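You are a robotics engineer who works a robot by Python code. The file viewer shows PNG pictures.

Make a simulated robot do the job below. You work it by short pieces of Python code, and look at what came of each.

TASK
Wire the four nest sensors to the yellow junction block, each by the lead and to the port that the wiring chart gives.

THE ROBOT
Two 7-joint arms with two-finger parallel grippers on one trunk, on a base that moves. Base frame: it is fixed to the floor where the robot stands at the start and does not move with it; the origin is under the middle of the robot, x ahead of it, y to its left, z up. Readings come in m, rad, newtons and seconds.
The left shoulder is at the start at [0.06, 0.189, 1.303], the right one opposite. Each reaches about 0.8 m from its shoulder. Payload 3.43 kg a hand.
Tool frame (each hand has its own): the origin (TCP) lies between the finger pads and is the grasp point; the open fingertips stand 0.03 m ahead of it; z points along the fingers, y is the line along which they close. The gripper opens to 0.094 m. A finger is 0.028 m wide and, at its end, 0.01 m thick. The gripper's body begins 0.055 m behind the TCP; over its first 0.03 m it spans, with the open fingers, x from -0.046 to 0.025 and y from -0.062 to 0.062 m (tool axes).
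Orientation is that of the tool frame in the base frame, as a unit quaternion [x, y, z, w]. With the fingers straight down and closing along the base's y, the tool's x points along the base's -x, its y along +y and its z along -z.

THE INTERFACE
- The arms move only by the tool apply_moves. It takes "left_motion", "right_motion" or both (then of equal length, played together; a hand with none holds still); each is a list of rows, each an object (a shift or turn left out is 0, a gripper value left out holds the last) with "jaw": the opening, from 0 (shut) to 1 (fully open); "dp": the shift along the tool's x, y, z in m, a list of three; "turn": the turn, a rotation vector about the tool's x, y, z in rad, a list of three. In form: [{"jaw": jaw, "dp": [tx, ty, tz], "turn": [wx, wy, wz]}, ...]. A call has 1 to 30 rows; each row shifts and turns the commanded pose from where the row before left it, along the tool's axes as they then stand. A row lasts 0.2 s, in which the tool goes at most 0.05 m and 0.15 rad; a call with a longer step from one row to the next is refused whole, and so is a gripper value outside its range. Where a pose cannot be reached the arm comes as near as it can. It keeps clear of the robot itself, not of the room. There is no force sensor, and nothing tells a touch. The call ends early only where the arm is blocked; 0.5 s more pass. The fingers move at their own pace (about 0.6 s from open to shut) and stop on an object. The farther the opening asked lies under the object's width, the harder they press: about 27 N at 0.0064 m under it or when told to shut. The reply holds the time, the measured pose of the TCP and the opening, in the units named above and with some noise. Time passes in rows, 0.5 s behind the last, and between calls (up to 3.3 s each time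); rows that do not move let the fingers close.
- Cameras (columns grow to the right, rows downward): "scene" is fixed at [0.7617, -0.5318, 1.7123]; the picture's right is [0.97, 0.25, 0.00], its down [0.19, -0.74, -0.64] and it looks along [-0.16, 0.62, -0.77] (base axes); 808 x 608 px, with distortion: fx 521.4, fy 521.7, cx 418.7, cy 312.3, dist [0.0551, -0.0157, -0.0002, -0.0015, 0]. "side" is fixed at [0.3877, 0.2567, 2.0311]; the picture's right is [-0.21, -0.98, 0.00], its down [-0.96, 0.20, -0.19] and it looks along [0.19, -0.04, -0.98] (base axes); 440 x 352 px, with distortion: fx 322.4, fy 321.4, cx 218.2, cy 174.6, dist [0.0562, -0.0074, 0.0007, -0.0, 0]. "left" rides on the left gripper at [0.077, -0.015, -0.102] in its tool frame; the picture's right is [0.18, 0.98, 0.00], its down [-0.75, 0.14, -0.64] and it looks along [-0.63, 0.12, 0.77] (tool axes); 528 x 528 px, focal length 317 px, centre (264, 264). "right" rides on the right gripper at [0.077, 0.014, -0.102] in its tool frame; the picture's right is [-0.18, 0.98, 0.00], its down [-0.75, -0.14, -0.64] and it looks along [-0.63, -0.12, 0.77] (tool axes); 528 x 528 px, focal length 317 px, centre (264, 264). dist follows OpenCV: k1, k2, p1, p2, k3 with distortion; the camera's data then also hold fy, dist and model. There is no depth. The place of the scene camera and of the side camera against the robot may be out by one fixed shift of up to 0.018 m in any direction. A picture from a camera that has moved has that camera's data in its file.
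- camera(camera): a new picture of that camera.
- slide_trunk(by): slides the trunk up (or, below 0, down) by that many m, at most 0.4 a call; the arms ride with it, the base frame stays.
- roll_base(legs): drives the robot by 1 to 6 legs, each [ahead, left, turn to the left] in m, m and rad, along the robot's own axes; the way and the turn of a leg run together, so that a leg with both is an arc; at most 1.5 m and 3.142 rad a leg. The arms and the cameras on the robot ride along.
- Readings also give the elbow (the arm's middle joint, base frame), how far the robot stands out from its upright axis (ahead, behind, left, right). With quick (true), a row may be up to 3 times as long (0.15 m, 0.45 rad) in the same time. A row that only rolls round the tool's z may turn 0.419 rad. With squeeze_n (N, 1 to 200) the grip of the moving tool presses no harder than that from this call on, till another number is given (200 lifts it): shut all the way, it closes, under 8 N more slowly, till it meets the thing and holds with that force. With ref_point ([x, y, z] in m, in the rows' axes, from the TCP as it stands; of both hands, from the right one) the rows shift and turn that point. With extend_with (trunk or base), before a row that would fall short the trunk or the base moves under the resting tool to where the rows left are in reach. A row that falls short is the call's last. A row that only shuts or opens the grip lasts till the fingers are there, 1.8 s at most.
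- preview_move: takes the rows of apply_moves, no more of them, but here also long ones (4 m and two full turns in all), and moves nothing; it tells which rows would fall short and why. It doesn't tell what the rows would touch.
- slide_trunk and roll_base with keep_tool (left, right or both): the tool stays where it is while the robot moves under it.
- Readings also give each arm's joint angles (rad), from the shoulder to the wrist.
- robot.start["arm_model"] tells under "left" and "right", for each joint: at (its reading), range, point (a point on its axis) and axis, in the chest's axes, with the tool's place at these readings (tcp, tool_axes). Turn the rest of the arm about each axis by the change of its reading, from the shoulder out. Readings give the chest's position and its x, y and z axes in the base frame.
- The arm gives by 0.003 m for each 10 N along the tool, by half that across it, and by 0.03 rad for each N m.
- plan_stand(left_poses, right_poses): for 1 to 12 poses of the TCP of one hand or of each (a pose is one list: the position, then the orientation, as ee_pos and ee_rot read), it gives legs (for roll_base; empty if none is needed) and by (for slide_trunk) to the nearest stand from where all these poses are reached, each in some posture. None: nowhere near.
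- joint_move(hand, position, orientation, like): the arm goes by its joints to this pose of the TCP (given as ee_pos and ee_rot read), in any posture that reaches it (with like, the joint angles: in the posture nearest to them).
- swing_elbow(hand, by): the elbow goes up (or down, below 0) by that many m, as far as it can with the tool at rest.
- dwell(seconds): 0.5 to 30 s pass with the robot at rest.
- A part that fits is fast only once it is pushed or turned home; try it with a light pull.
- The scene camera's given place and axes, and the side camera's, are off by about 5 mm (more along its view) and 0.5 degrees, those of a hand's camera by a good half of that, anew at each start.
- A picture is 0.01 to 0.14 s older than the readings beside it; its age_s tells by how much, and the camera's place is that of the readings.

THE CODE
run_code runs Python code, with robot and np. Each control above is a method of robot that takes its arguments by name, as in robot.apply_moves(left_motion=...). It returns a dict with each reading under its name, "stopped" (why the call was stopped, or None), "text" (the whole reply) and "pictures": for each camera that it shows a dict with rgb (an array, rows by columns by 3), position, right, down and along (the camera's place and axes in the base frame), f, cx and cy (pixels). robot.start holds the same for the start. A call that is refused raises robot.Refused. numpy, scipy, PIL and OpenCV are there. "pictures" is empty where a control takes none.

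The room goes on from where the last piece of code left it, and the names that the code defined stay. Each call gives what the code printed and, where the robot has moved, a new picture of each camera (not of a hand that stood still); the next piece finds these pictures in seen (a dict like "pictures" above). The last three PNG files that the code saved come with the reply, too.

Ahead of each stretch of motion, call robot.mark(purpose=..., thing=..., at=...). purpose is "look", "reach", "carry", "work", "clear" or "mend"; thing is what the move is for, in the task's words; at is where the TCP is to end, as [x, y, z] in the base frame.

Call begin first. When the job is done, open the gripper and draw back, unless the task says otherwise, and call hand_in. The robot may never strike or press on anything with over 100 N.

Request:
begin()

```text
The code runs in /workdir/runs/start0.
time_s: 0.0
left_ee_pos: [0.135, 0.5395, 1.1528]
left_ee_rot: [0.001, 1.0, -0.001, 0.0]
left_grip_width: 0.094
left_joint angles: [1.358, 0.26, 0.431, 1.817, 0.0, 0.634, -1.358]
left_elbow: [0.0961, 0.3554, 1.5582]
right_ee_pos: [0.2861, -0.0148, 1.2143]
right_ee_rot: [0.0, 1.0, -0.001, 0.0]
right_grip_width: 0.094
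right_joint angles: [-0.653, 0.091, 0.148, 2.218, 0.0, 0.682, 0.653]
right_elbow: [0.1263, -0.1376, 1.6068]
trunk travel left (down, up): [-0.875, 0.115]
robot x, y, heading: [0.0012, 0.0012, 0.0]
stands out: [0.34, 0.23, 0.601, 0.279]
chest position: [-0.0002, 0.0025, 1.3031]
chest axes: [[1.0, 0.0, -0.0003], [0.0, 1.0, -0.0014], [0.0003, 0.0014, 1.0]]
at 0 s; pictures: scene, right, left, side
```

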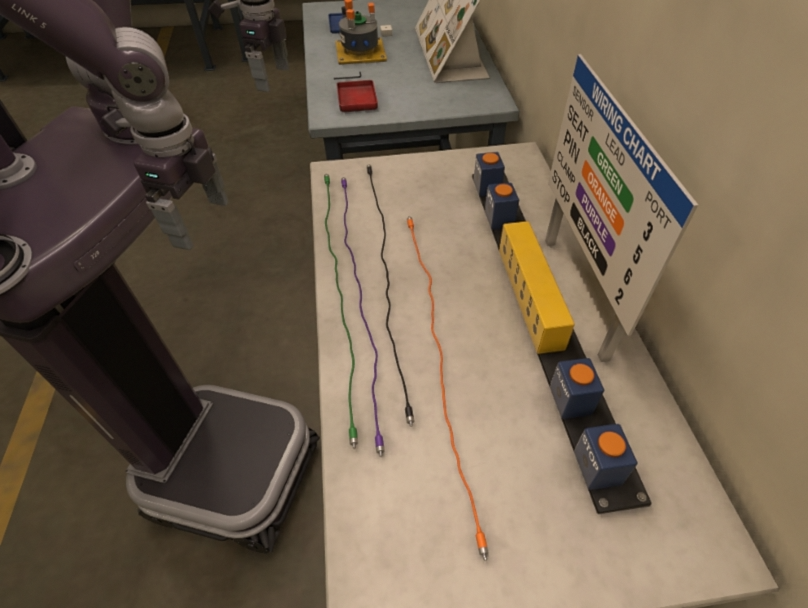

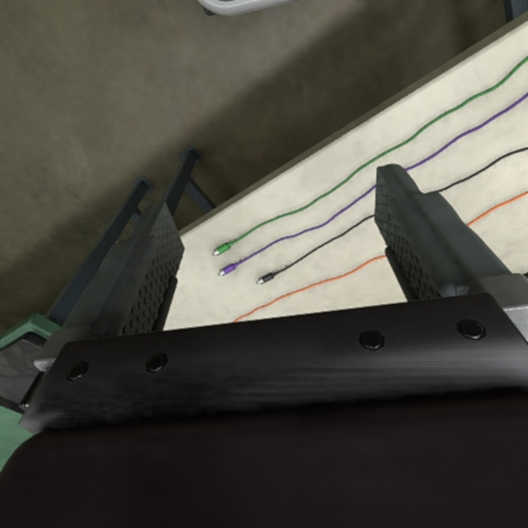

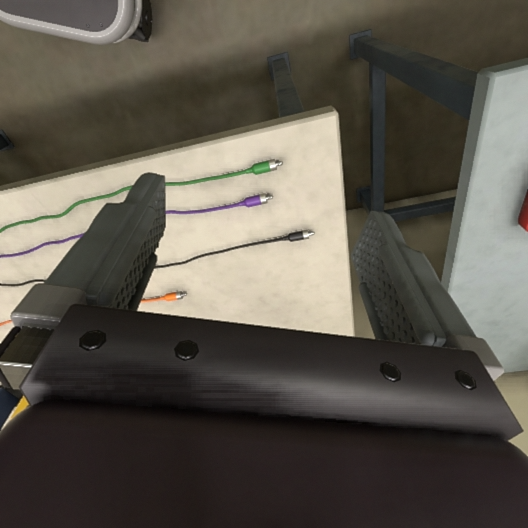

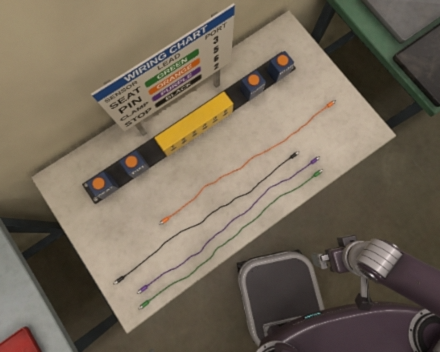

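```python
import cv2, os, json
from PIL import Image
print(robot.start.keys())
print(robot.start['arm_model'])
for k,v in robot.start['pictures'].items():
    print(k,{a:(b if a!='rgb' else b.shape) for a,b in v.items()})
P0=robot.start['pictures']
def crop(p,box,s,name):
    im=Image.fromarray(p['rgb']).crop(box)
    im=im.resize((int(im.width*s),int(im.height*s)),Image.LANCZOS); im.save(name)
crop(P0['scene'],(450,130,690,530),3,'a.png')
crop(P0['side'],(60,0,360,330),4,'b.png')
crop(P0['scene'],(530,40,720,360),3.5,'c.png')
```

```text
dict_keys(['stopped', 'text', 'time_s', 'left_ee_pos', 'left_ee_rot', 'left_grip_width', 'left_joint angles', 'left_elbow', 'right_ee_pos', 'right_ee_rot', 'right_grip_width', 'right_joint angles', 'right_elbow', 'trunk travel left (down, up)', 'robot x, y, heading', 'stands out', 'chest position', 'chest axes', 'pictures', 'arm_model'])
{'left': {'at': [1.35822, 0.2597, 0.43092, 1.81706, -0.00017, 0.63373, -1.35804], 'range': [[-2.25147, 2.25147], [-0.31416, 2.70526], [-0.45379, 1.65806], [0.03491, 2.56563], [-2.86234, 2.86234], [-2.00713, 0.95993], [-3.00197, 3.00197]], 'point': [[0.0597, 0.1871, -0.0993], [0.0597, 0.187, 0.0007], [0.0682, 0.2266, 0.1542], [0.0952, 0.3515, 0.2547], [0.1119, 0.429, 0.2056], [0.1349, 0.5357, 0.0576], [0.1349, 0.5358, -0.0124]], 'axis': [[-0.0003, -0.0014, 1.0], [-0.9775, 0.2109, 0.0], [-0.9775, 0.2109, 0.0], [-0.9775, 0.2109, 0.0], [-0.1252, -0.5802, 0.8048], [-0.9775, 0.2111, 0.0002], [-0.0002, -0.0018, 1.0]], 'slides': [False, False, False, False, False, False, False], 'tcp': [0.1349, 0.536, -0.1474], 'tool_axes': [[-1.0, 0.0001, -0.0002], [0.0001, 1.0, 0.0018], [0.0002, 0.0018, -1.0]]}, 'right': {'at': [-0.65328, 0.09111, 0.14923, 2.21796, 0.00035, 0.6833, 0.65293], 'range': [[-2.25147, 2.25147], [-0.31416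, 2.70526], [-0.45379, 1.65806], [0.03491, 2.56563], [-2.86234, 2.86234], [-2.00713, 0.95993], [-3.00197, 3.00197]], 'point': [[0.0597, -0.1905, -0.0999], [0.0597, -0.1907, 0.0001], [0.0711, -0.1821, 0.1583], [0.1278, -0.1389, 0.3043], [0.1925, -0.0892, 0.2592], [0.2848, -0.0184, 0.1167], [0.2848, -0.0183, 0.0467]], 'axis': [[0.0003, 0.0014, -1.0], [-0.6078, 0.7941, 0.001], [-0.6078, 0.7941, 0.001], [-0.6078, 0.7941, 0.001], [0.5016, 0.3849, -0.7747], [-0.6076, 0.7942, 0.0012], [0.0003, 0.0017, -1.0]], 'slides': [False, False, False, False, False, False, False], 'tcp': [0.2849, -0.0181, -0.0883], 'tool_axes': [[-1.0, -0.0001, -0.0003], [-0.0001, 1.0, 0.0017], [0.0003, 0.0017, -1.0]]}}
scene {'position': array([ 0.7617, -0.5318,  1.7123]), 'right': array([0.9692, 0.2463, 0.    ]), 'down': array([ 0.1886, -0.742 , -0.6434]), 'along': array([-0.1585,  0.6236, -0.7656]), 'f': 521.4, 'cx': 418.7, 'cy': 312.3, 'fy': 521.7, 'dist': array([ 0.0551, -0.0157, -0.0002, -0.0015,  0.    ]), 'model': 'radial', 'age_s': 0.104, 'rgb': (608, 808, 3)}
right {'position': array([ 2.0970e-01, -1.2000e-03,  1.3153e+00]), 'right': array([1.849e-01, 9.827e-01, 1.000e-04]), 'down': array([ 0.7542, -0.142 ,  0.6411]), 'along': array([ 0.6301, -0.1186, -0.7674]), 'f': 316.9, 'cx': 264.0, 'cy': 264.0, 'age_s': 0.045, 'rgb': (528, 528, 3)}
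left {'position': array([0.0578, 0.5241, 1.2531]), 'right': array([-1.849e-01,  9.827e-01, -3.000e-04]), 'down': array([0.7536, 0.1421, 0.6418]), 'along': array([ 0.6308,  0.1184, -0.7668]), 'f': 316.9, 'cx': 264.0, 'cy': 264.0, 'age_s': 0.022, 'rgb': (528, 528, 3)}
side {'position': array([0.3877, 0.2567, 2.0311]), 'right': array([-0.2082, -0.9781,  0.    ]), 'down': array([-0.9603,  0.2044, -0.1899]), 'along': array([ 0.1858, -0.0395, -0.9818]), 'f': 322.4, 'cx': 218.2, 'cy': 174.6, 'fy': 321.4, 'dist': array([ 0.0562, -0.0074,  0.0007, -0.    ,  0.    ]), 'model': 'radial', 'age_s': 0.08, 'rgb': (352, 440, 3)}
at 0 s; pictures: a.png, b.png, c.png
```

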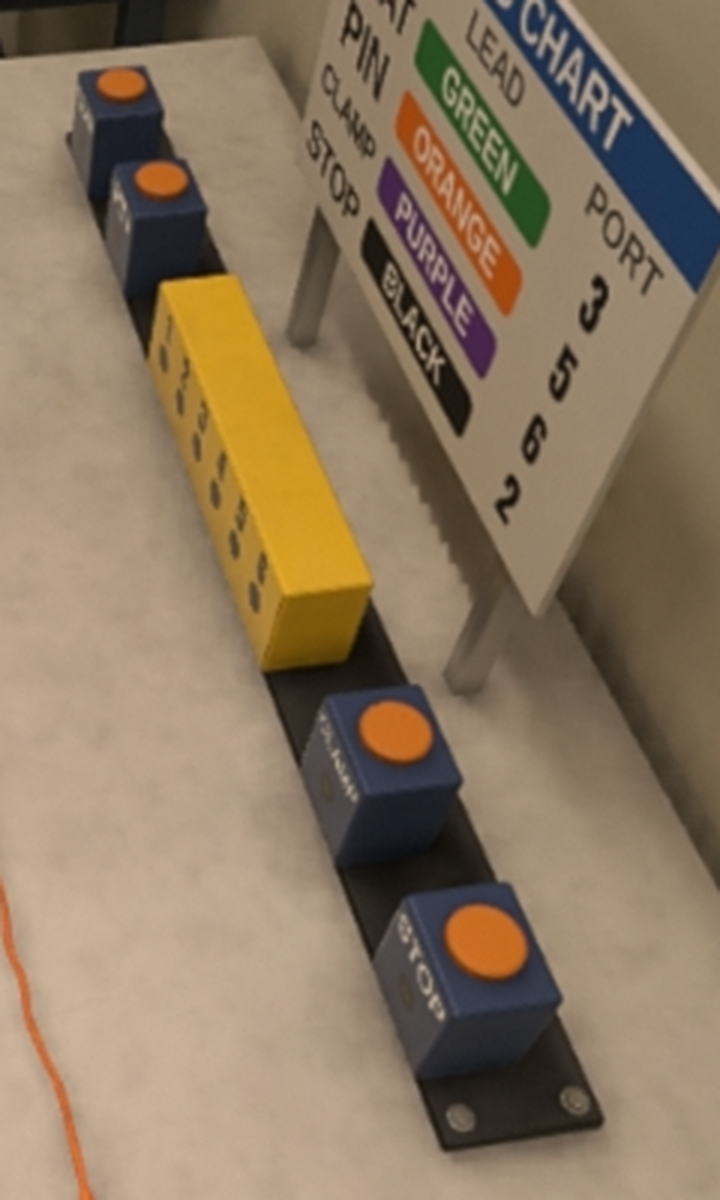

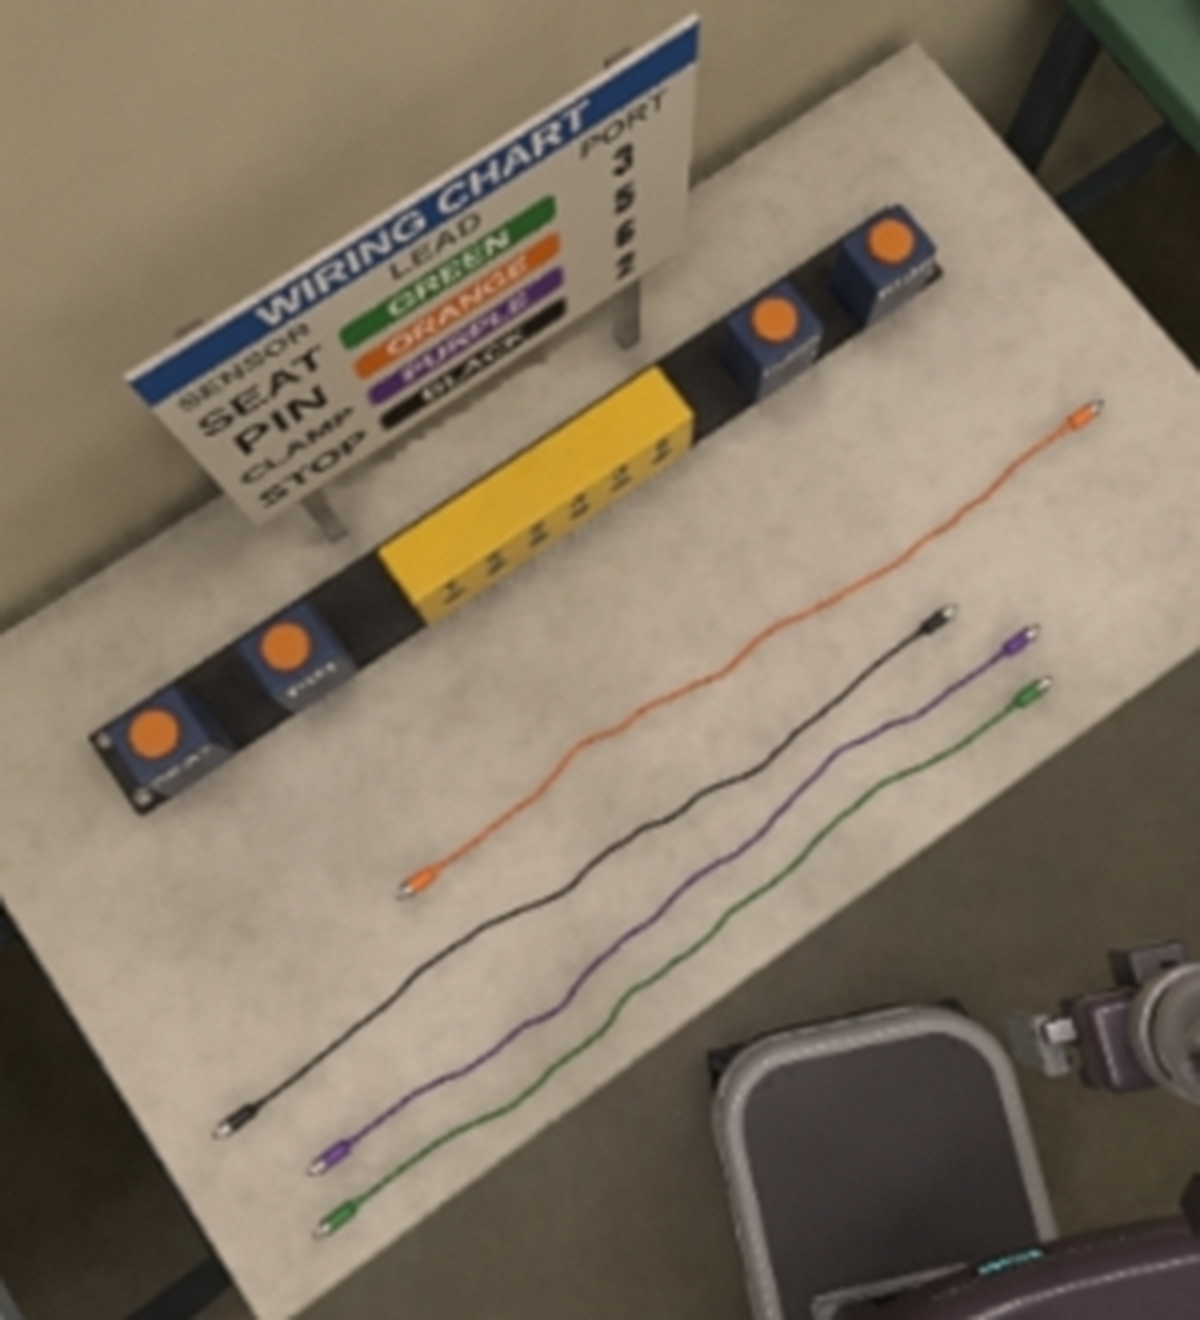

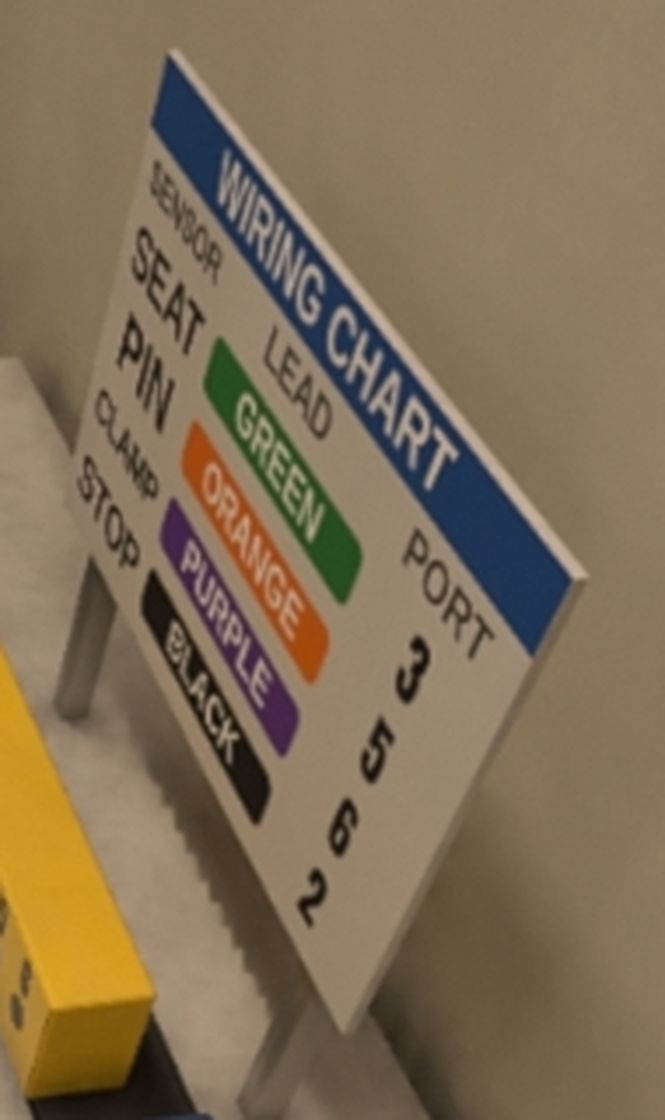

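```python
from scipy.spatial.transform import Rotation as Rot
from scipy.optimize import least_squares
np.set_printoptions(precision=4,suppress=True,linewidth=150)
def avgcam(c,n=6):
    ps=[robot.camera(camera=c)['pictures'][c] for i in range(n)]
    p=dict(ps[-1]); p['rgb']=np.clip(np.mean([q['rgb'].astype(float) for q in ps],0)+.5,0,255).astype(np.uint8)
    for k in ['position','right','down','along']: p[k]=np.mean([q[k] for q in ps],0)
    return p
A0={c:avgcam(c,6) for c in ['scene','side','left','right']}
def camR(p):
    M=np.array([p['right'],p['down'],p['along']]); U,S,V=np.linalg.svd(M); return U@V
def Kd(p):
    return np.array([[p['f'],0,p['cx']],[0,p.get('fy',p['f']),p['cy']],[0,0,1.]]), np.array(p.get('dist',np.zeros(5)),float)
def proj(p,X):
    X=np.atleast_2d(np.array(X,float)); K,d=Kd(p)
    Y=(X-p['position'])@camR(p).T
    uv,_=cv2.projectPoints(Y,np.zeros(3),np.zeros(3),K,d); return uv[:,0].squeeze()
def ray(p,uv):
    K,d=Kd(p); n=cv2.undistortPoints(np.array([[uv]],float),K,d)[0,0]
    v=camR(p).T@np.array([n[0],n[1],1]); return np.array(p['position']),v/np.linalg.norm(v)
def onz(p,uv,z):
    o,v=ray(p,uv); return o+v*(z-o[2])/v[2]
def tri(obs):
    A=np.zeros((3,3));b=np.zeros(3)
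    rs=[ray(p,uv) for p,uv in obs]
    for o,v in rs:
        M=np.eye(3)-np.outer(v,v);A+=M;b+=M@o
    X=np.linalg.solve(A,b)
    return X,[float(np.linalg.norm(np.cross(X-o,v))) for o,v in rs]
from PIL import ImageDraw
def zoom(p,box,s,name=None,grid=10,pts=None,gamma=1.0):
    rgb=p['rgb']
    if gamma!=1: rgb=(255*(rgb/255.)**gamma).astype(np.uint8)
    im=Image.fromarray(rgb).crop(box); im=im.resize((int(im.width*s),int(im.height*s)),Image.BICUBIC)
    d=ImageDraw.Draw(im)
    if grid:
        for x in range((box[0]//grid+1)*grid,box[2],grid):
            X=(x-box[0]+.5)*s; d.line([(X,0),(X,8)],fill=(0,255,255)); d.text((X+2,8),str(x),fill=(0,255,255))
        for y in range((box[1]//grid+1)*grid,box[3],grid):
            Y=(y-box[1]+.5)*s; d.line([(0,Y),(8,Y)],fill=(0,255,255)); d.text((10,Y-5),str(y),fill=(0,255,255))
    if pts is not None:
        for u,v in np.atleast_2d(pts):
            X=(u-box[0]+.5)*s;Y=(v-box[1]+.5)*s
            d.line([(X-5,Y),(X+5,Y)],fill=(255,0,0));d.line([(X,Y-5),(X,Y+5)],fill=(255,0,0))
    if name: im.save(name)
    return im
def montage(ims,name,cols=None):
    cols=cols or len(ims); w=max(i.width for i in ims);h=max(i.height for i in ims)
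    rows=(len(ims)+cols-1)//cols
    M=Image.new('RGB',(w*cols,h*rows))
    for k,i in enumerate(ims): M.paste(i,((k%cols)*w,(k//cols)*h))
    M.save(name)
zoom(A0['scene'],(465,140,595,360),6,'a.png',gamma=.8)
zoom(A0['scene'],(530,330,660,520),7,'b.png',gamma=.7)
zoom(A0['scene'],(335,395,505,570),7,'c.png')
```

```text
at 0 s; pictures: a.png, b.png, c.png
```

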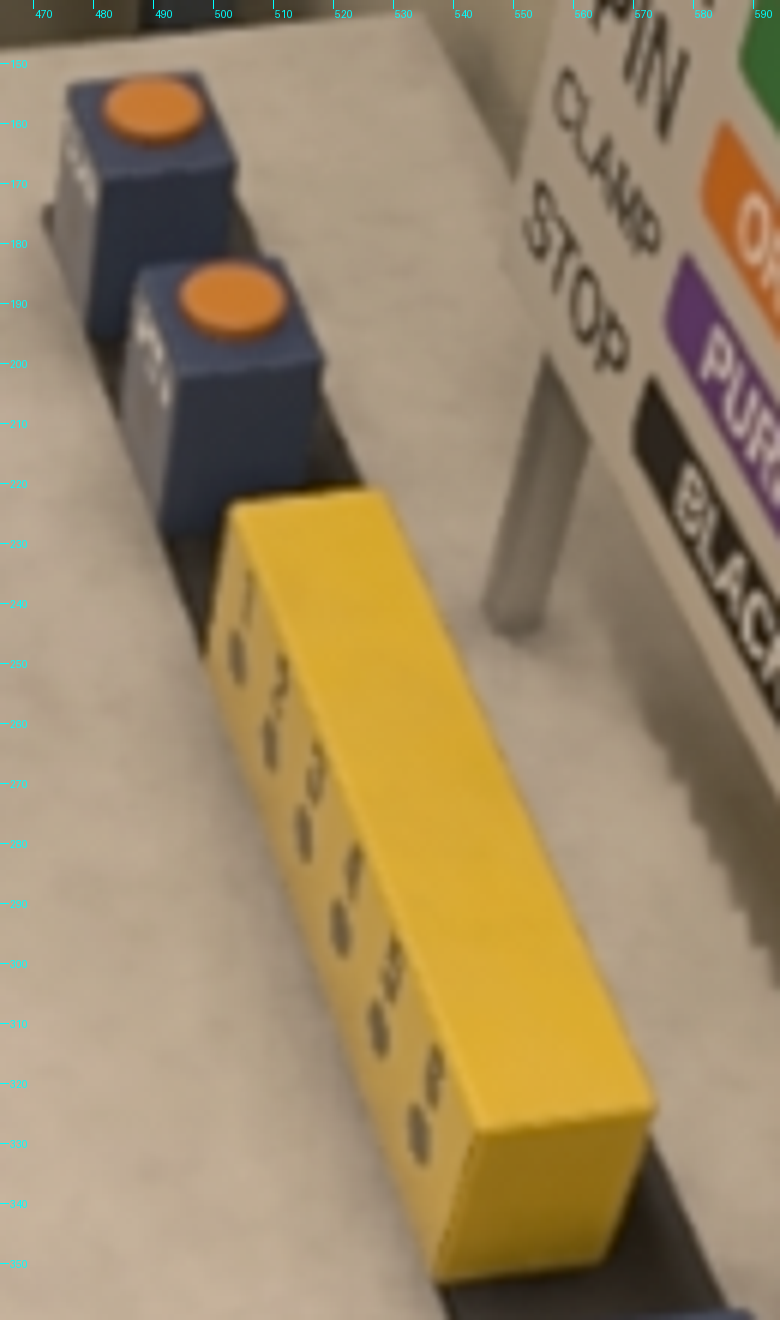

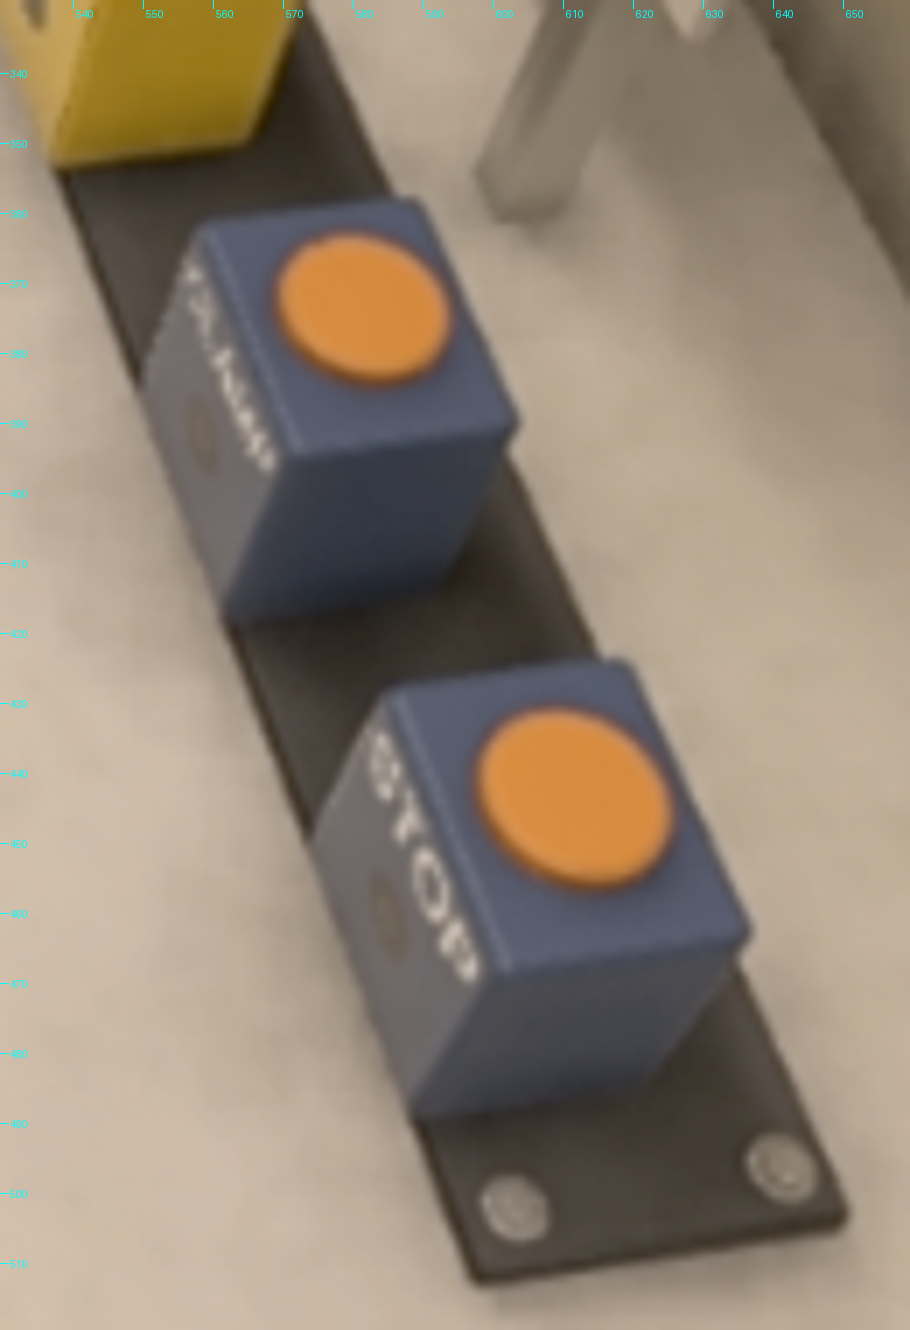

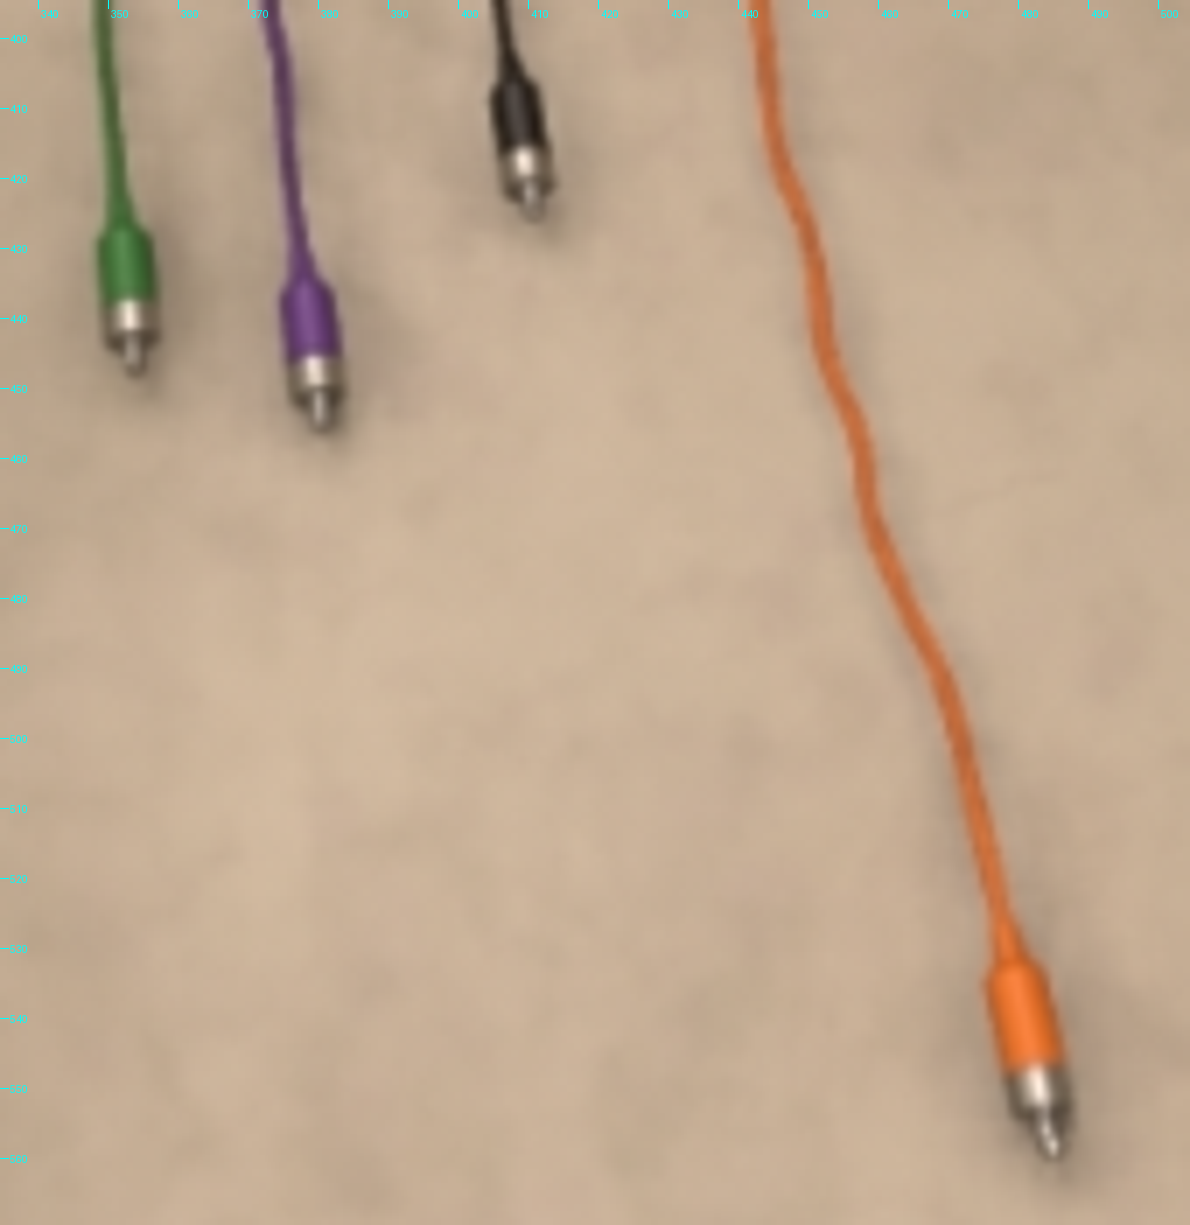

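```python
zoom(A0['side'],(75,40,305,215),6,'a.png',gamma=.8)
montage([zoom(A0['side'],(105,205,185,315),7),zoom(A0['side'],(280,85,360,195),7)],'b.png')
montage([zoom(A0['scene'],(315,155,425,240),7),zoom(A0['left'],(230,145,330,250),7),zoom(A0['right'],(200,225,290,295),8),zoom(A0['left'],(140,270,220,320),8)],'c.png',2)
```

```text
at 0 s; pictures: a.png, b.png, c.png
```

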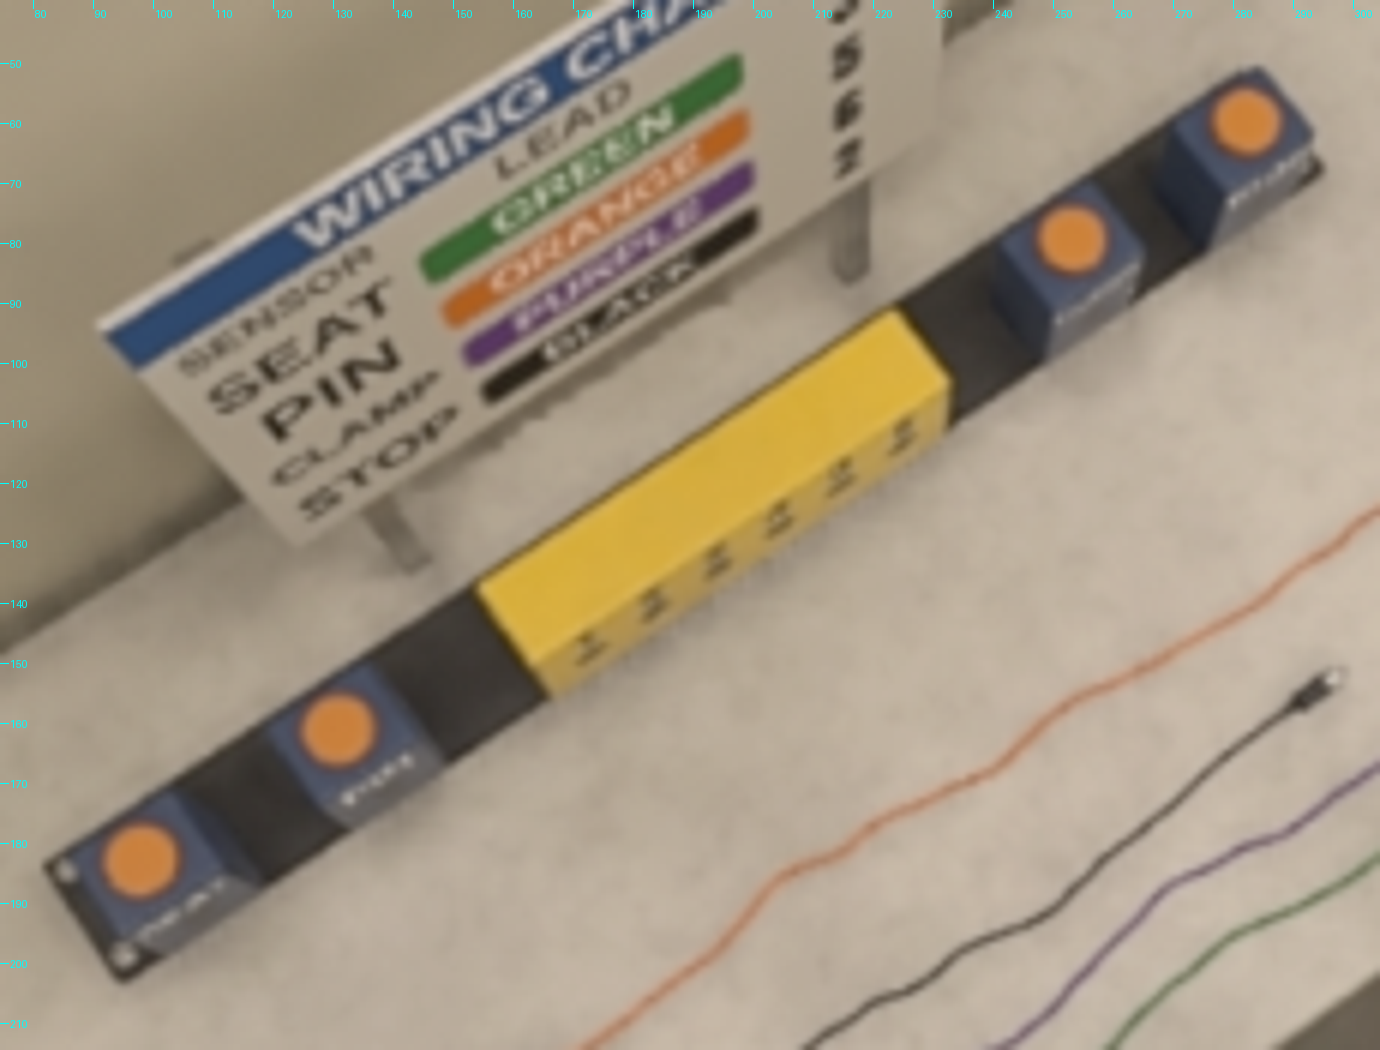

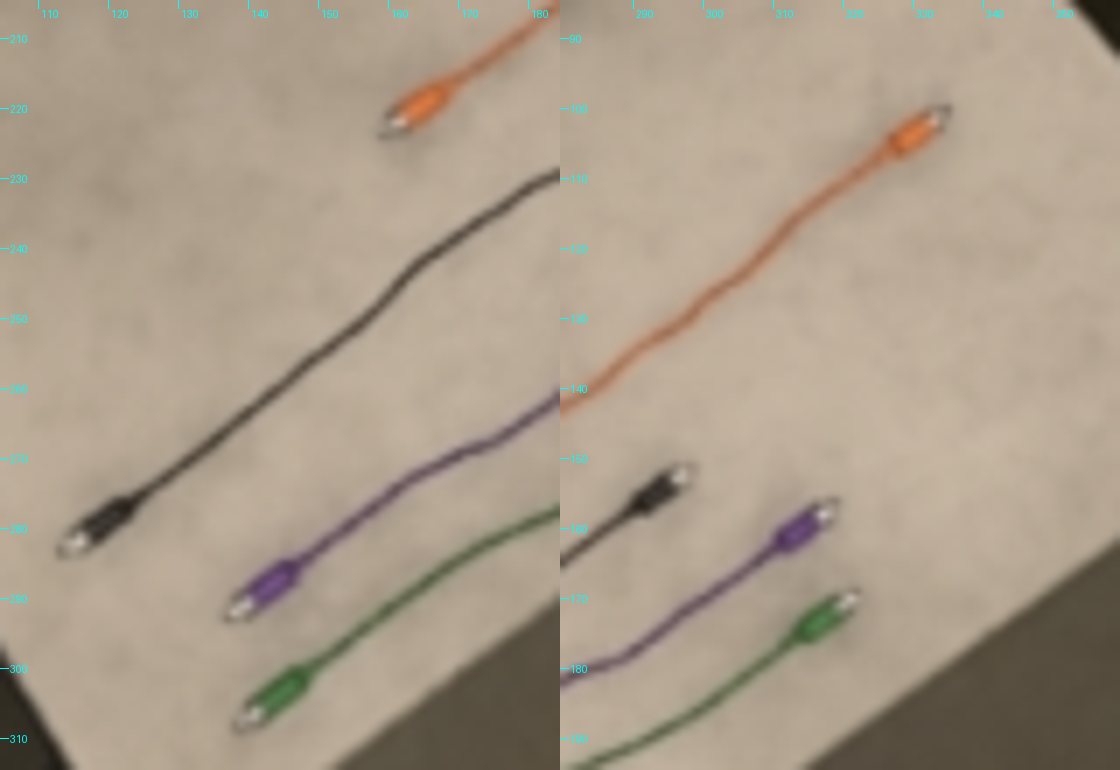

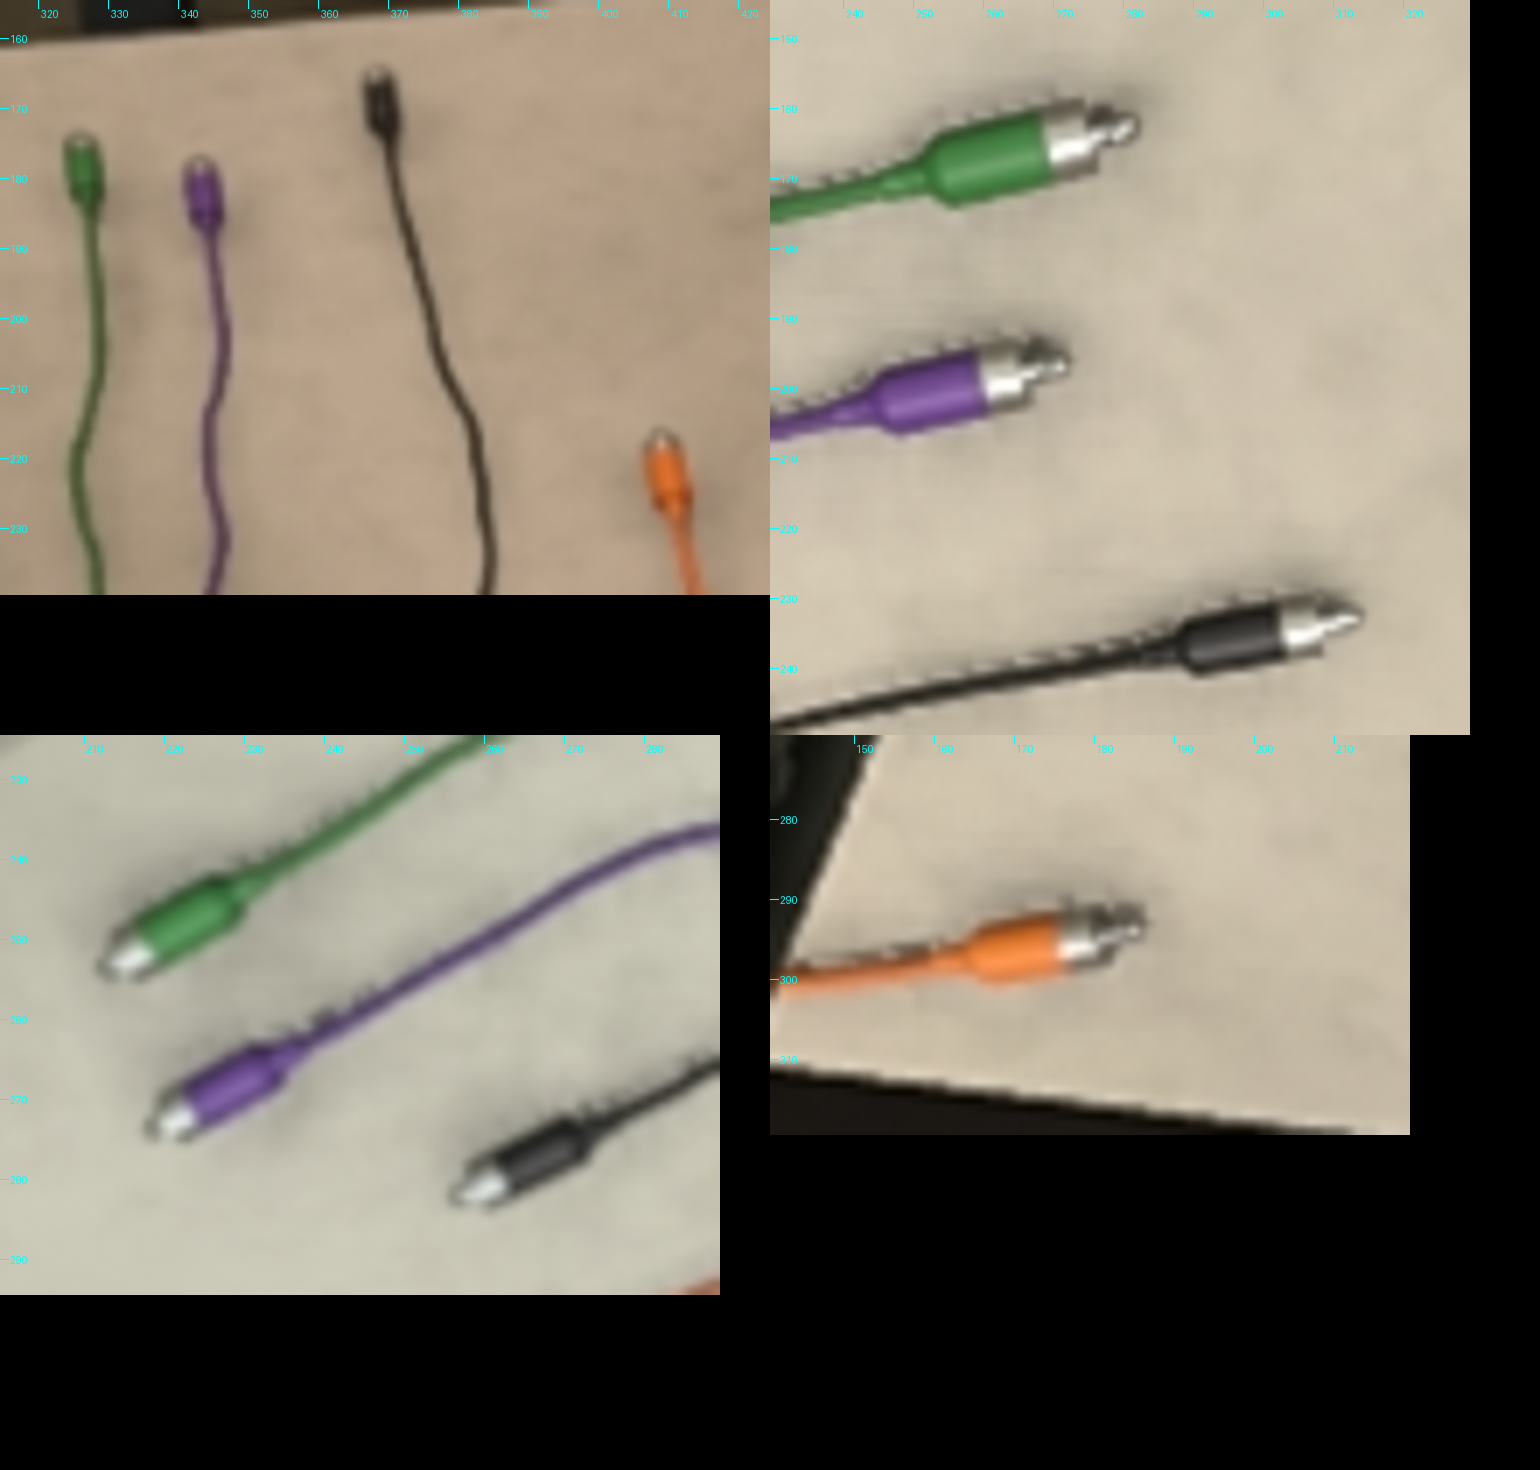

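```python
OB={'gR':{'scene':(352.6,432.2),'side':(316.4,173.1),'right':(222.9,247.3)},
'pR':{'scene':(378.8,440.2),'side':(313.5,160.5),'right':(228.5,268.5)},
'kR':{'scene':(408.5,410.5),'side':(293.1,155.1),'right':(267.4,277.4)},
'oR':{'scene':(480.8,539.5),'side':(329.8,103.8)},
'gL':{'scene':(326.6,180.2),'side':(144.9,303.1),'left':(260.5,167.4)},
'pL':{'scene':(343.8,183.4),'side':(143.4,287.8),'left':(252.4,200.6)},
'kL':{'scene':(369.1,170.5),'side':(119.9,278.9),'left':(295.5,235.6)},
'oL':{'scene':(409.9,223.1),'side':(165.2,219.1),'left':(170.3,296.4)},
'bSEAT':{'scene':(490,157.2),'side':(98,182.8)},'bPIN':{'scene':(503.3,188.8),'side':(130.8,161.2)},
'bCLAMP':{'scene':(581.5,373.2),'side':(253.2,79.2)},'bSTOP':{'scene':(611.6,443.2),'side':(282.2,59.7)},
'ynr':{'scene':(544.5,328.2),'side':(233,102.8)},'yfr':{'scene':(574,324),'side':(223.3,90.7)},
'ynl':{'scene':(502.8,224.2),'side':(162.8,149.8)},'yfl':{'scene':(528.5,221),'side':(154,137)}}
for k,o in OB.items(): print(k,*tri([(A0[c],uv) for c,uv in o.items()]))
def adj(p,dx,dr):
    q=dict(p); R=Rot.from_rotvec(dr).as_matrix()
    q['position']=np.array(p['position'])+dx
    for k in ['right','down','along']: q[k]=R@np.array(p[k])
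    return q
names=list(OB); cams=['scene','side','left','right']
def unpack(x):
    C={}
    for i,c in enumerate(cams):
        C[c]=adj(A0[c],x[3+6*i:6+6*i]+(x[:3] if i<2 else 0),x[6+6*i:9+6*i])
    return C,x[27:].reshape(-1,3)
def res(x):
    C,X=unpack(x); r=list(x[:3]/.009)
    for i in range(4):
        s=1 if i<2 else .55
        r+=list(x[3+6*i:6+6*i]/(.004*s))+list(x[6+6*i:9+6*i]/(.006*s))
    for n,P in zip(names,X):
        for c,uv in OB[n].items(): r+=list((proj(C[c],P)-uv)/.4)
    r+=list((X[:8,2]-X[:8,2].mean())/.0005)+list((X[8:12,2]-X[8:12,2].mean())/.0005)+list((X[12:16,2]-X[12:16,2].mean())/.0005)
    return np.array(r)
x0=np.r_[np.zeros(27),np.concatenate([tri([(A0[c],uv) for c,uv in OB[n].items()])[0] for n in names])]
s=least_squares(res,x0,x_scale=.01); C0,X=unpack(s.x); W=dict(zip(names,X))
print(s.cost,s.x[:27].reshape(-1,3))
for n in names: print(n,W[n])
```

```text
gR [ 0.538  -0.1401  0.8586] [0.0037298623341287867, 0.005769899025792124, 0.0049091826478723285]
pR [ 0.5876 -0.1429  0.8585] [0.0034169666351042106, 0.005018522250163742, 0.003990866226552589]
kR [ 0.6232 -0.074   0.8597] [0.0036272262838760606, 0.00520481922806378, 0.004295548591222857]
oR [ 0.7906 -0.2627  0.8666] [0.0015580152612698374, 0.0015580152612700295]
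gL [0.2261 0.5502 0.8571] [0.004984710608697712, 0.0037970082465394253, 0.0023490152033047466]
pL [0.2759 0.5476 0.8573] [0.005236643186985996, 0.003957045085249615, 0.0025363174172114865]
kL [0.3228 0.622  0.856 ] [0.005377694766570536, 0.004069236903079644, 0.0021177277173972725]
oL [0.4905 0.434  0.8584] [0.004555220839018111, 0.0040273626713420475, 0.0025031707554777033]
bSEAT [0.6507 0.6144 0.9581] [0.0036489339518469147, 0.0036489339518465044]
bPIN [0.7019 0.4961 0.9578] [0.003497089881984393, 0.0034970898819843745]
bCLAMP [0.9079 0.0187 0.9575] [0.0017876295825528968, 0.0017876295825528757]
bSTOP [ 0.9593 -0.1007  0.9573] [0.0015554925430441395, 0.0015554925430440007]
ynr [0.8383 0.1078 0.9507] [0.001726565260916081, 0.0017265652609163341]
yfr [0.8906 0.1317 0.9503] [0.0015805860592400774, 0.0015805860592402402]
ynl [0.7203 0.3832 0.9483] [0.0018206617225649659, 0.001820661722564841]
yfl [0.7731 0.4052 0.9497] [0.0031113203831467156, 0.003111320383146996]
6.425291638179012 [[-0.0041  0.0029 -0.0042]
 [ 0.0011 -0.0001  0.    ]
 [-0.0005  0.0049  0.0026]
 [-0.0019  0.0007 -0.0008]
 [ 0.002  -0.0015 -0.0024]
 [-0.0001  0.      0.0002]
 [ 0.0006  0.0003 -0.0012]
 [ 0.0004 -0.0002  0.    ]
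 [-0.0005  0.      0.0003]]
gR [ 0.5325 -0.1372  0.86  ]
pR [ 0.5823 -0.1402  0.8601]
kR [ 0.6178 -0.0715  0.8603]
oR [ 0.7842 -0.2589  0.8601]
gL [0.2222 0.5504 0.8601]
pL [0.2714 0.5479 0.8601]
kL [0.318  0.6212 0.8599]
oL [0.4846 0.4354 0.8602]
bSEAT [0.6441 0.6191 0.9531]
bPIN [0.6953 0.5005 0.9531]
bCLAMP [0.9014 0.0222 0.9529]
bSTOP [ 0.9527 -0.0974  0.9529]
ynr [0.8317 0.112  0.9449]
yfr [0.8838 0.1357 0.9449]
ynl [0.7132 0.3865 0.9448]
yfl [0.7666 0.4095 0.9449]
at 0 s; pictures: none, as the robot has not moved
```

```python
t=W['bSEAT']-W['bSTOP']; t[2]=0; t/=np.linalg.norm(t); n=np.array([t[1],-t[0],0]); TH=np.arctan2(n[1],n[0]); print(np.degrees(TH))
RT=np.array([n,t,[0,0,1.]]).T  # rail frame -> base
def T(X): return np.array(X)@RT
def B(U): return np.array(U)@RT.T
for k in names: print(k,T(W[k]))
def onu(p,uv,u):
    o,v=ray(p,uv); o=T(o);v=T(v); return o+v*(u-o[0])/v[0]
uf=(T(W['ynr'])[0]+T(W['ynl'])[0])/2
sp={'1':(237,657),'2':(270,745),'3':(304,835),'4':(340,930),'5':(379,1028),'6':(419,1134)}
for k,(a,b) in sp.items(): print(k,onu(C0['scene'],(465+a/6-.5,140+b/6-.5),uf))
print('CLAMP',onu(C0['scene'],(530+202/7-.5,330+435/7-.5),uf),'STOP',onu(C0['scene'],(530+388/7-.5,330+918/7-.5),uf))
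print('block bottom',onu(C0['scene'],(536.8,353.3),uf))
def topview(p,z=0.857,ur=(0.3,1.1),vr=(-0.7,0.6),s=1000):
    vs=np.arange(vr[1],vr[0],-1/s);us=np.arange(ur[1],ur[0],-1/s)
    V,U=np.meshgrid(vs,us); X=B(np.stack([U.ravel(),V.ravel(),np.full(U.size,z)],1))
    uv=proj(p,X).astype(np.float32).reshape(U.shape+(2,))
    im=Image.fromarray(cv2.remap(p['rgb'],uv[...,0],uv[...,1],cv2.INTER_CUBIC)); d=ImageDraw.Draw(im)
    for u in np.arange(np.ceil(ur[0]*10)/10,ur[1],.1): d.line([(0,(ur[1]-u)*s),(12,(ur[1]-u)*s)],fill='cyan'); d.text((14,(ur[1]-u)*s-5),'%.1f'%u,fill='cyan')
    for v in np.arange(np.ceil(vr[0]*10)/10,vr[1],.1): d.line([((vr[1]-v)*s,0),((vr[1]-v)*s,12)],fill='cyan'); d.text(((vr[1]-v)*s,14),'%.1f'%v,fill='cyan')
    return im
topview(C0['scene']).save('a.png'); topview(C0['side']).save('b.png')
# chart corners
for nm,a,b in [('chart TL',(580,55),(90.8,93.3)),('chart TR',(697,206),(234,4)),('chart BR',(628,335),(230,62))]:
    X,e=tri([(C0['scene'],a),(C0['side'],b)]); print(nm,T(X),e)
```

```text
23.29829887826852
gR [ 0.4348 -0.3366  0.86  ]
pR [ 0.4793 -0.359   0.8601]
kR [ 0.5391 -0.31    0.8603]
oR [ 0.6179 -0.548   0.8601]
gL [0.4218 0.4177 0.8601]
pL [0.466  0.3959 0.8601]
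kL [0.5377 0.4448 0.8599]
oL [0.6173 0.2082 0.8602]
bSEAT [0.8365 0.3139 0.9531]
bPIN [0.8366 0.1847 0.9531]
bCLAMP [ 0.8367 -0.3361  0.9529]
bSTOP [ 0.8365 -0.4662  0.9529]
ynr [ 0.8082 -0.2261  0.9449]
yfr [ 0.8654 -0.225   0.9449]
ynl [0.8079 0.0729 0.9448]
yfl [0.866  0.0729 0.9449]
1 [0.808  0.0425 0.8975]
2 [ 0.808  -0.0046  0.8971]
3 [ 0.808  -0.0506  0.8969]
4 [ 0.808  -0.0966  0.8967]
5 [ 0.808  -0.143   0.8981]
6 [ 0.808  -0.1889  0.8976]
CLAMP [ 0.808  -0.334   0.8966] STOP [ 0.808  -0.465   0.8962]
block bottom [ 0.808  -0.2244  0.863 ]
chart TL [0.9294 0.1423 1.2671] [0.0009990095998836668, 0.0009990095998838107]
chart TR [ 0.9276 -0.2977  1.2664] [0.0022641954740060997, 0.0022641954740059284]
chart BR [ 0.9249 -0.2946  0.9878] [0.0015109887852057008, 0.0015109887852061475]
at 0 s; pictures: a.png, b.png
```

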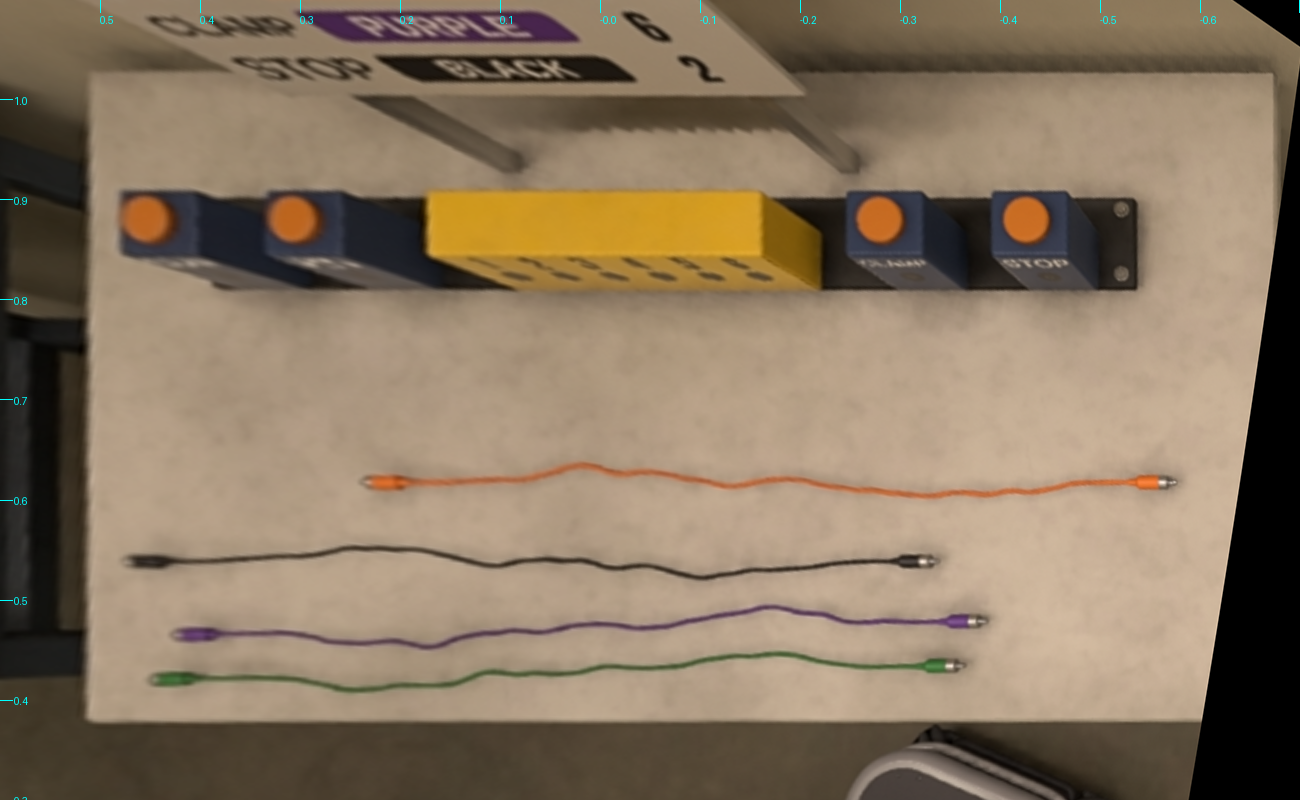

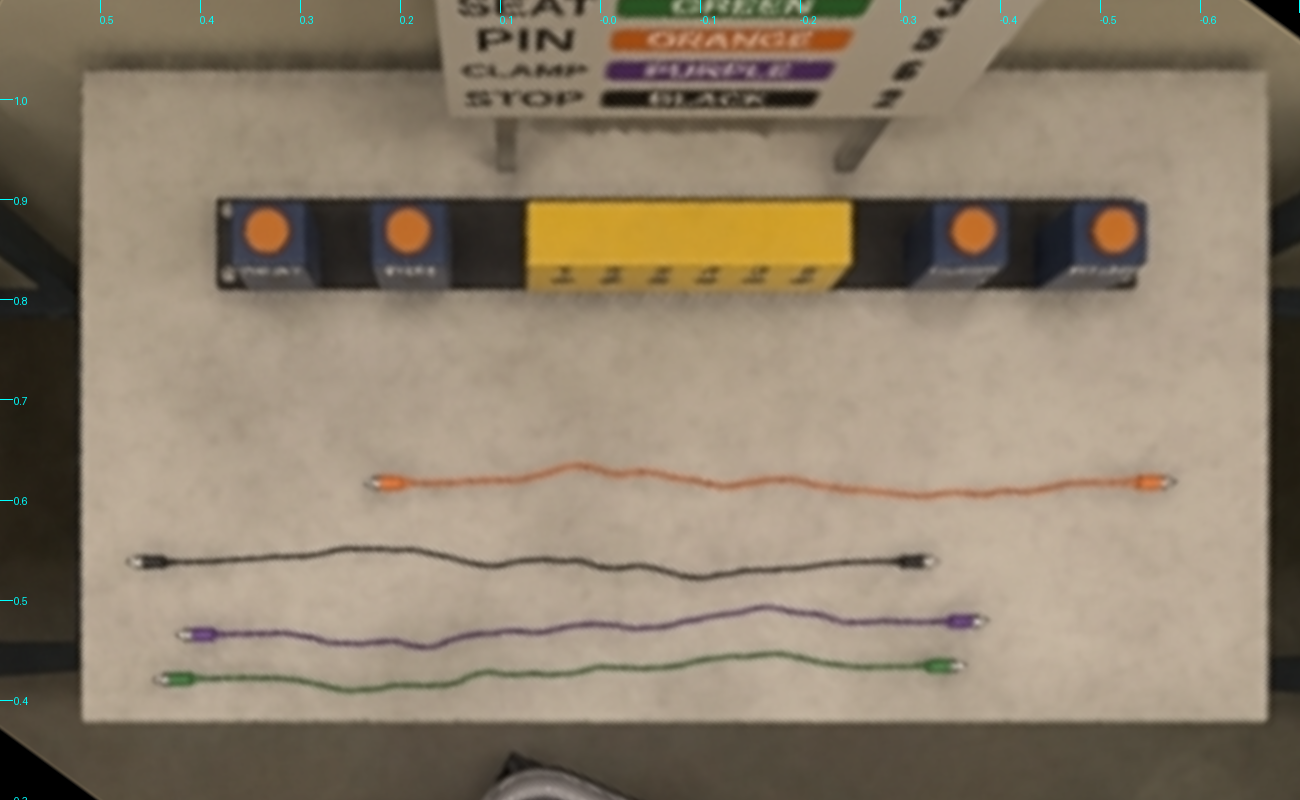

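```python
montage([zoom(A0['scene'],(125,130,245,260),6,gamma=.7),zoom(A0['scene'],(225,0,305,100),7,gamma=.7)],'a.png')
montage([zoom(A0['left'],(20,160,200,340),4,gamma=.6,grid=20),zoom(A0['left'],(330,190,510,370),4,gamma=.6,grid=20),zoom(A0['right'],(30,185,210,365),4,gamma=.6,grid=20),zoom(A0['right'],(348,150,528,330),4,gamma=.6,grid=20)],'b.png',2)
zoom(A0['scene'],(0,0,420,608),2.2,'c.png',gamma=.55,grid=50)
```

```text
at 0 s; pictures: a.png, b.png, c.png
```

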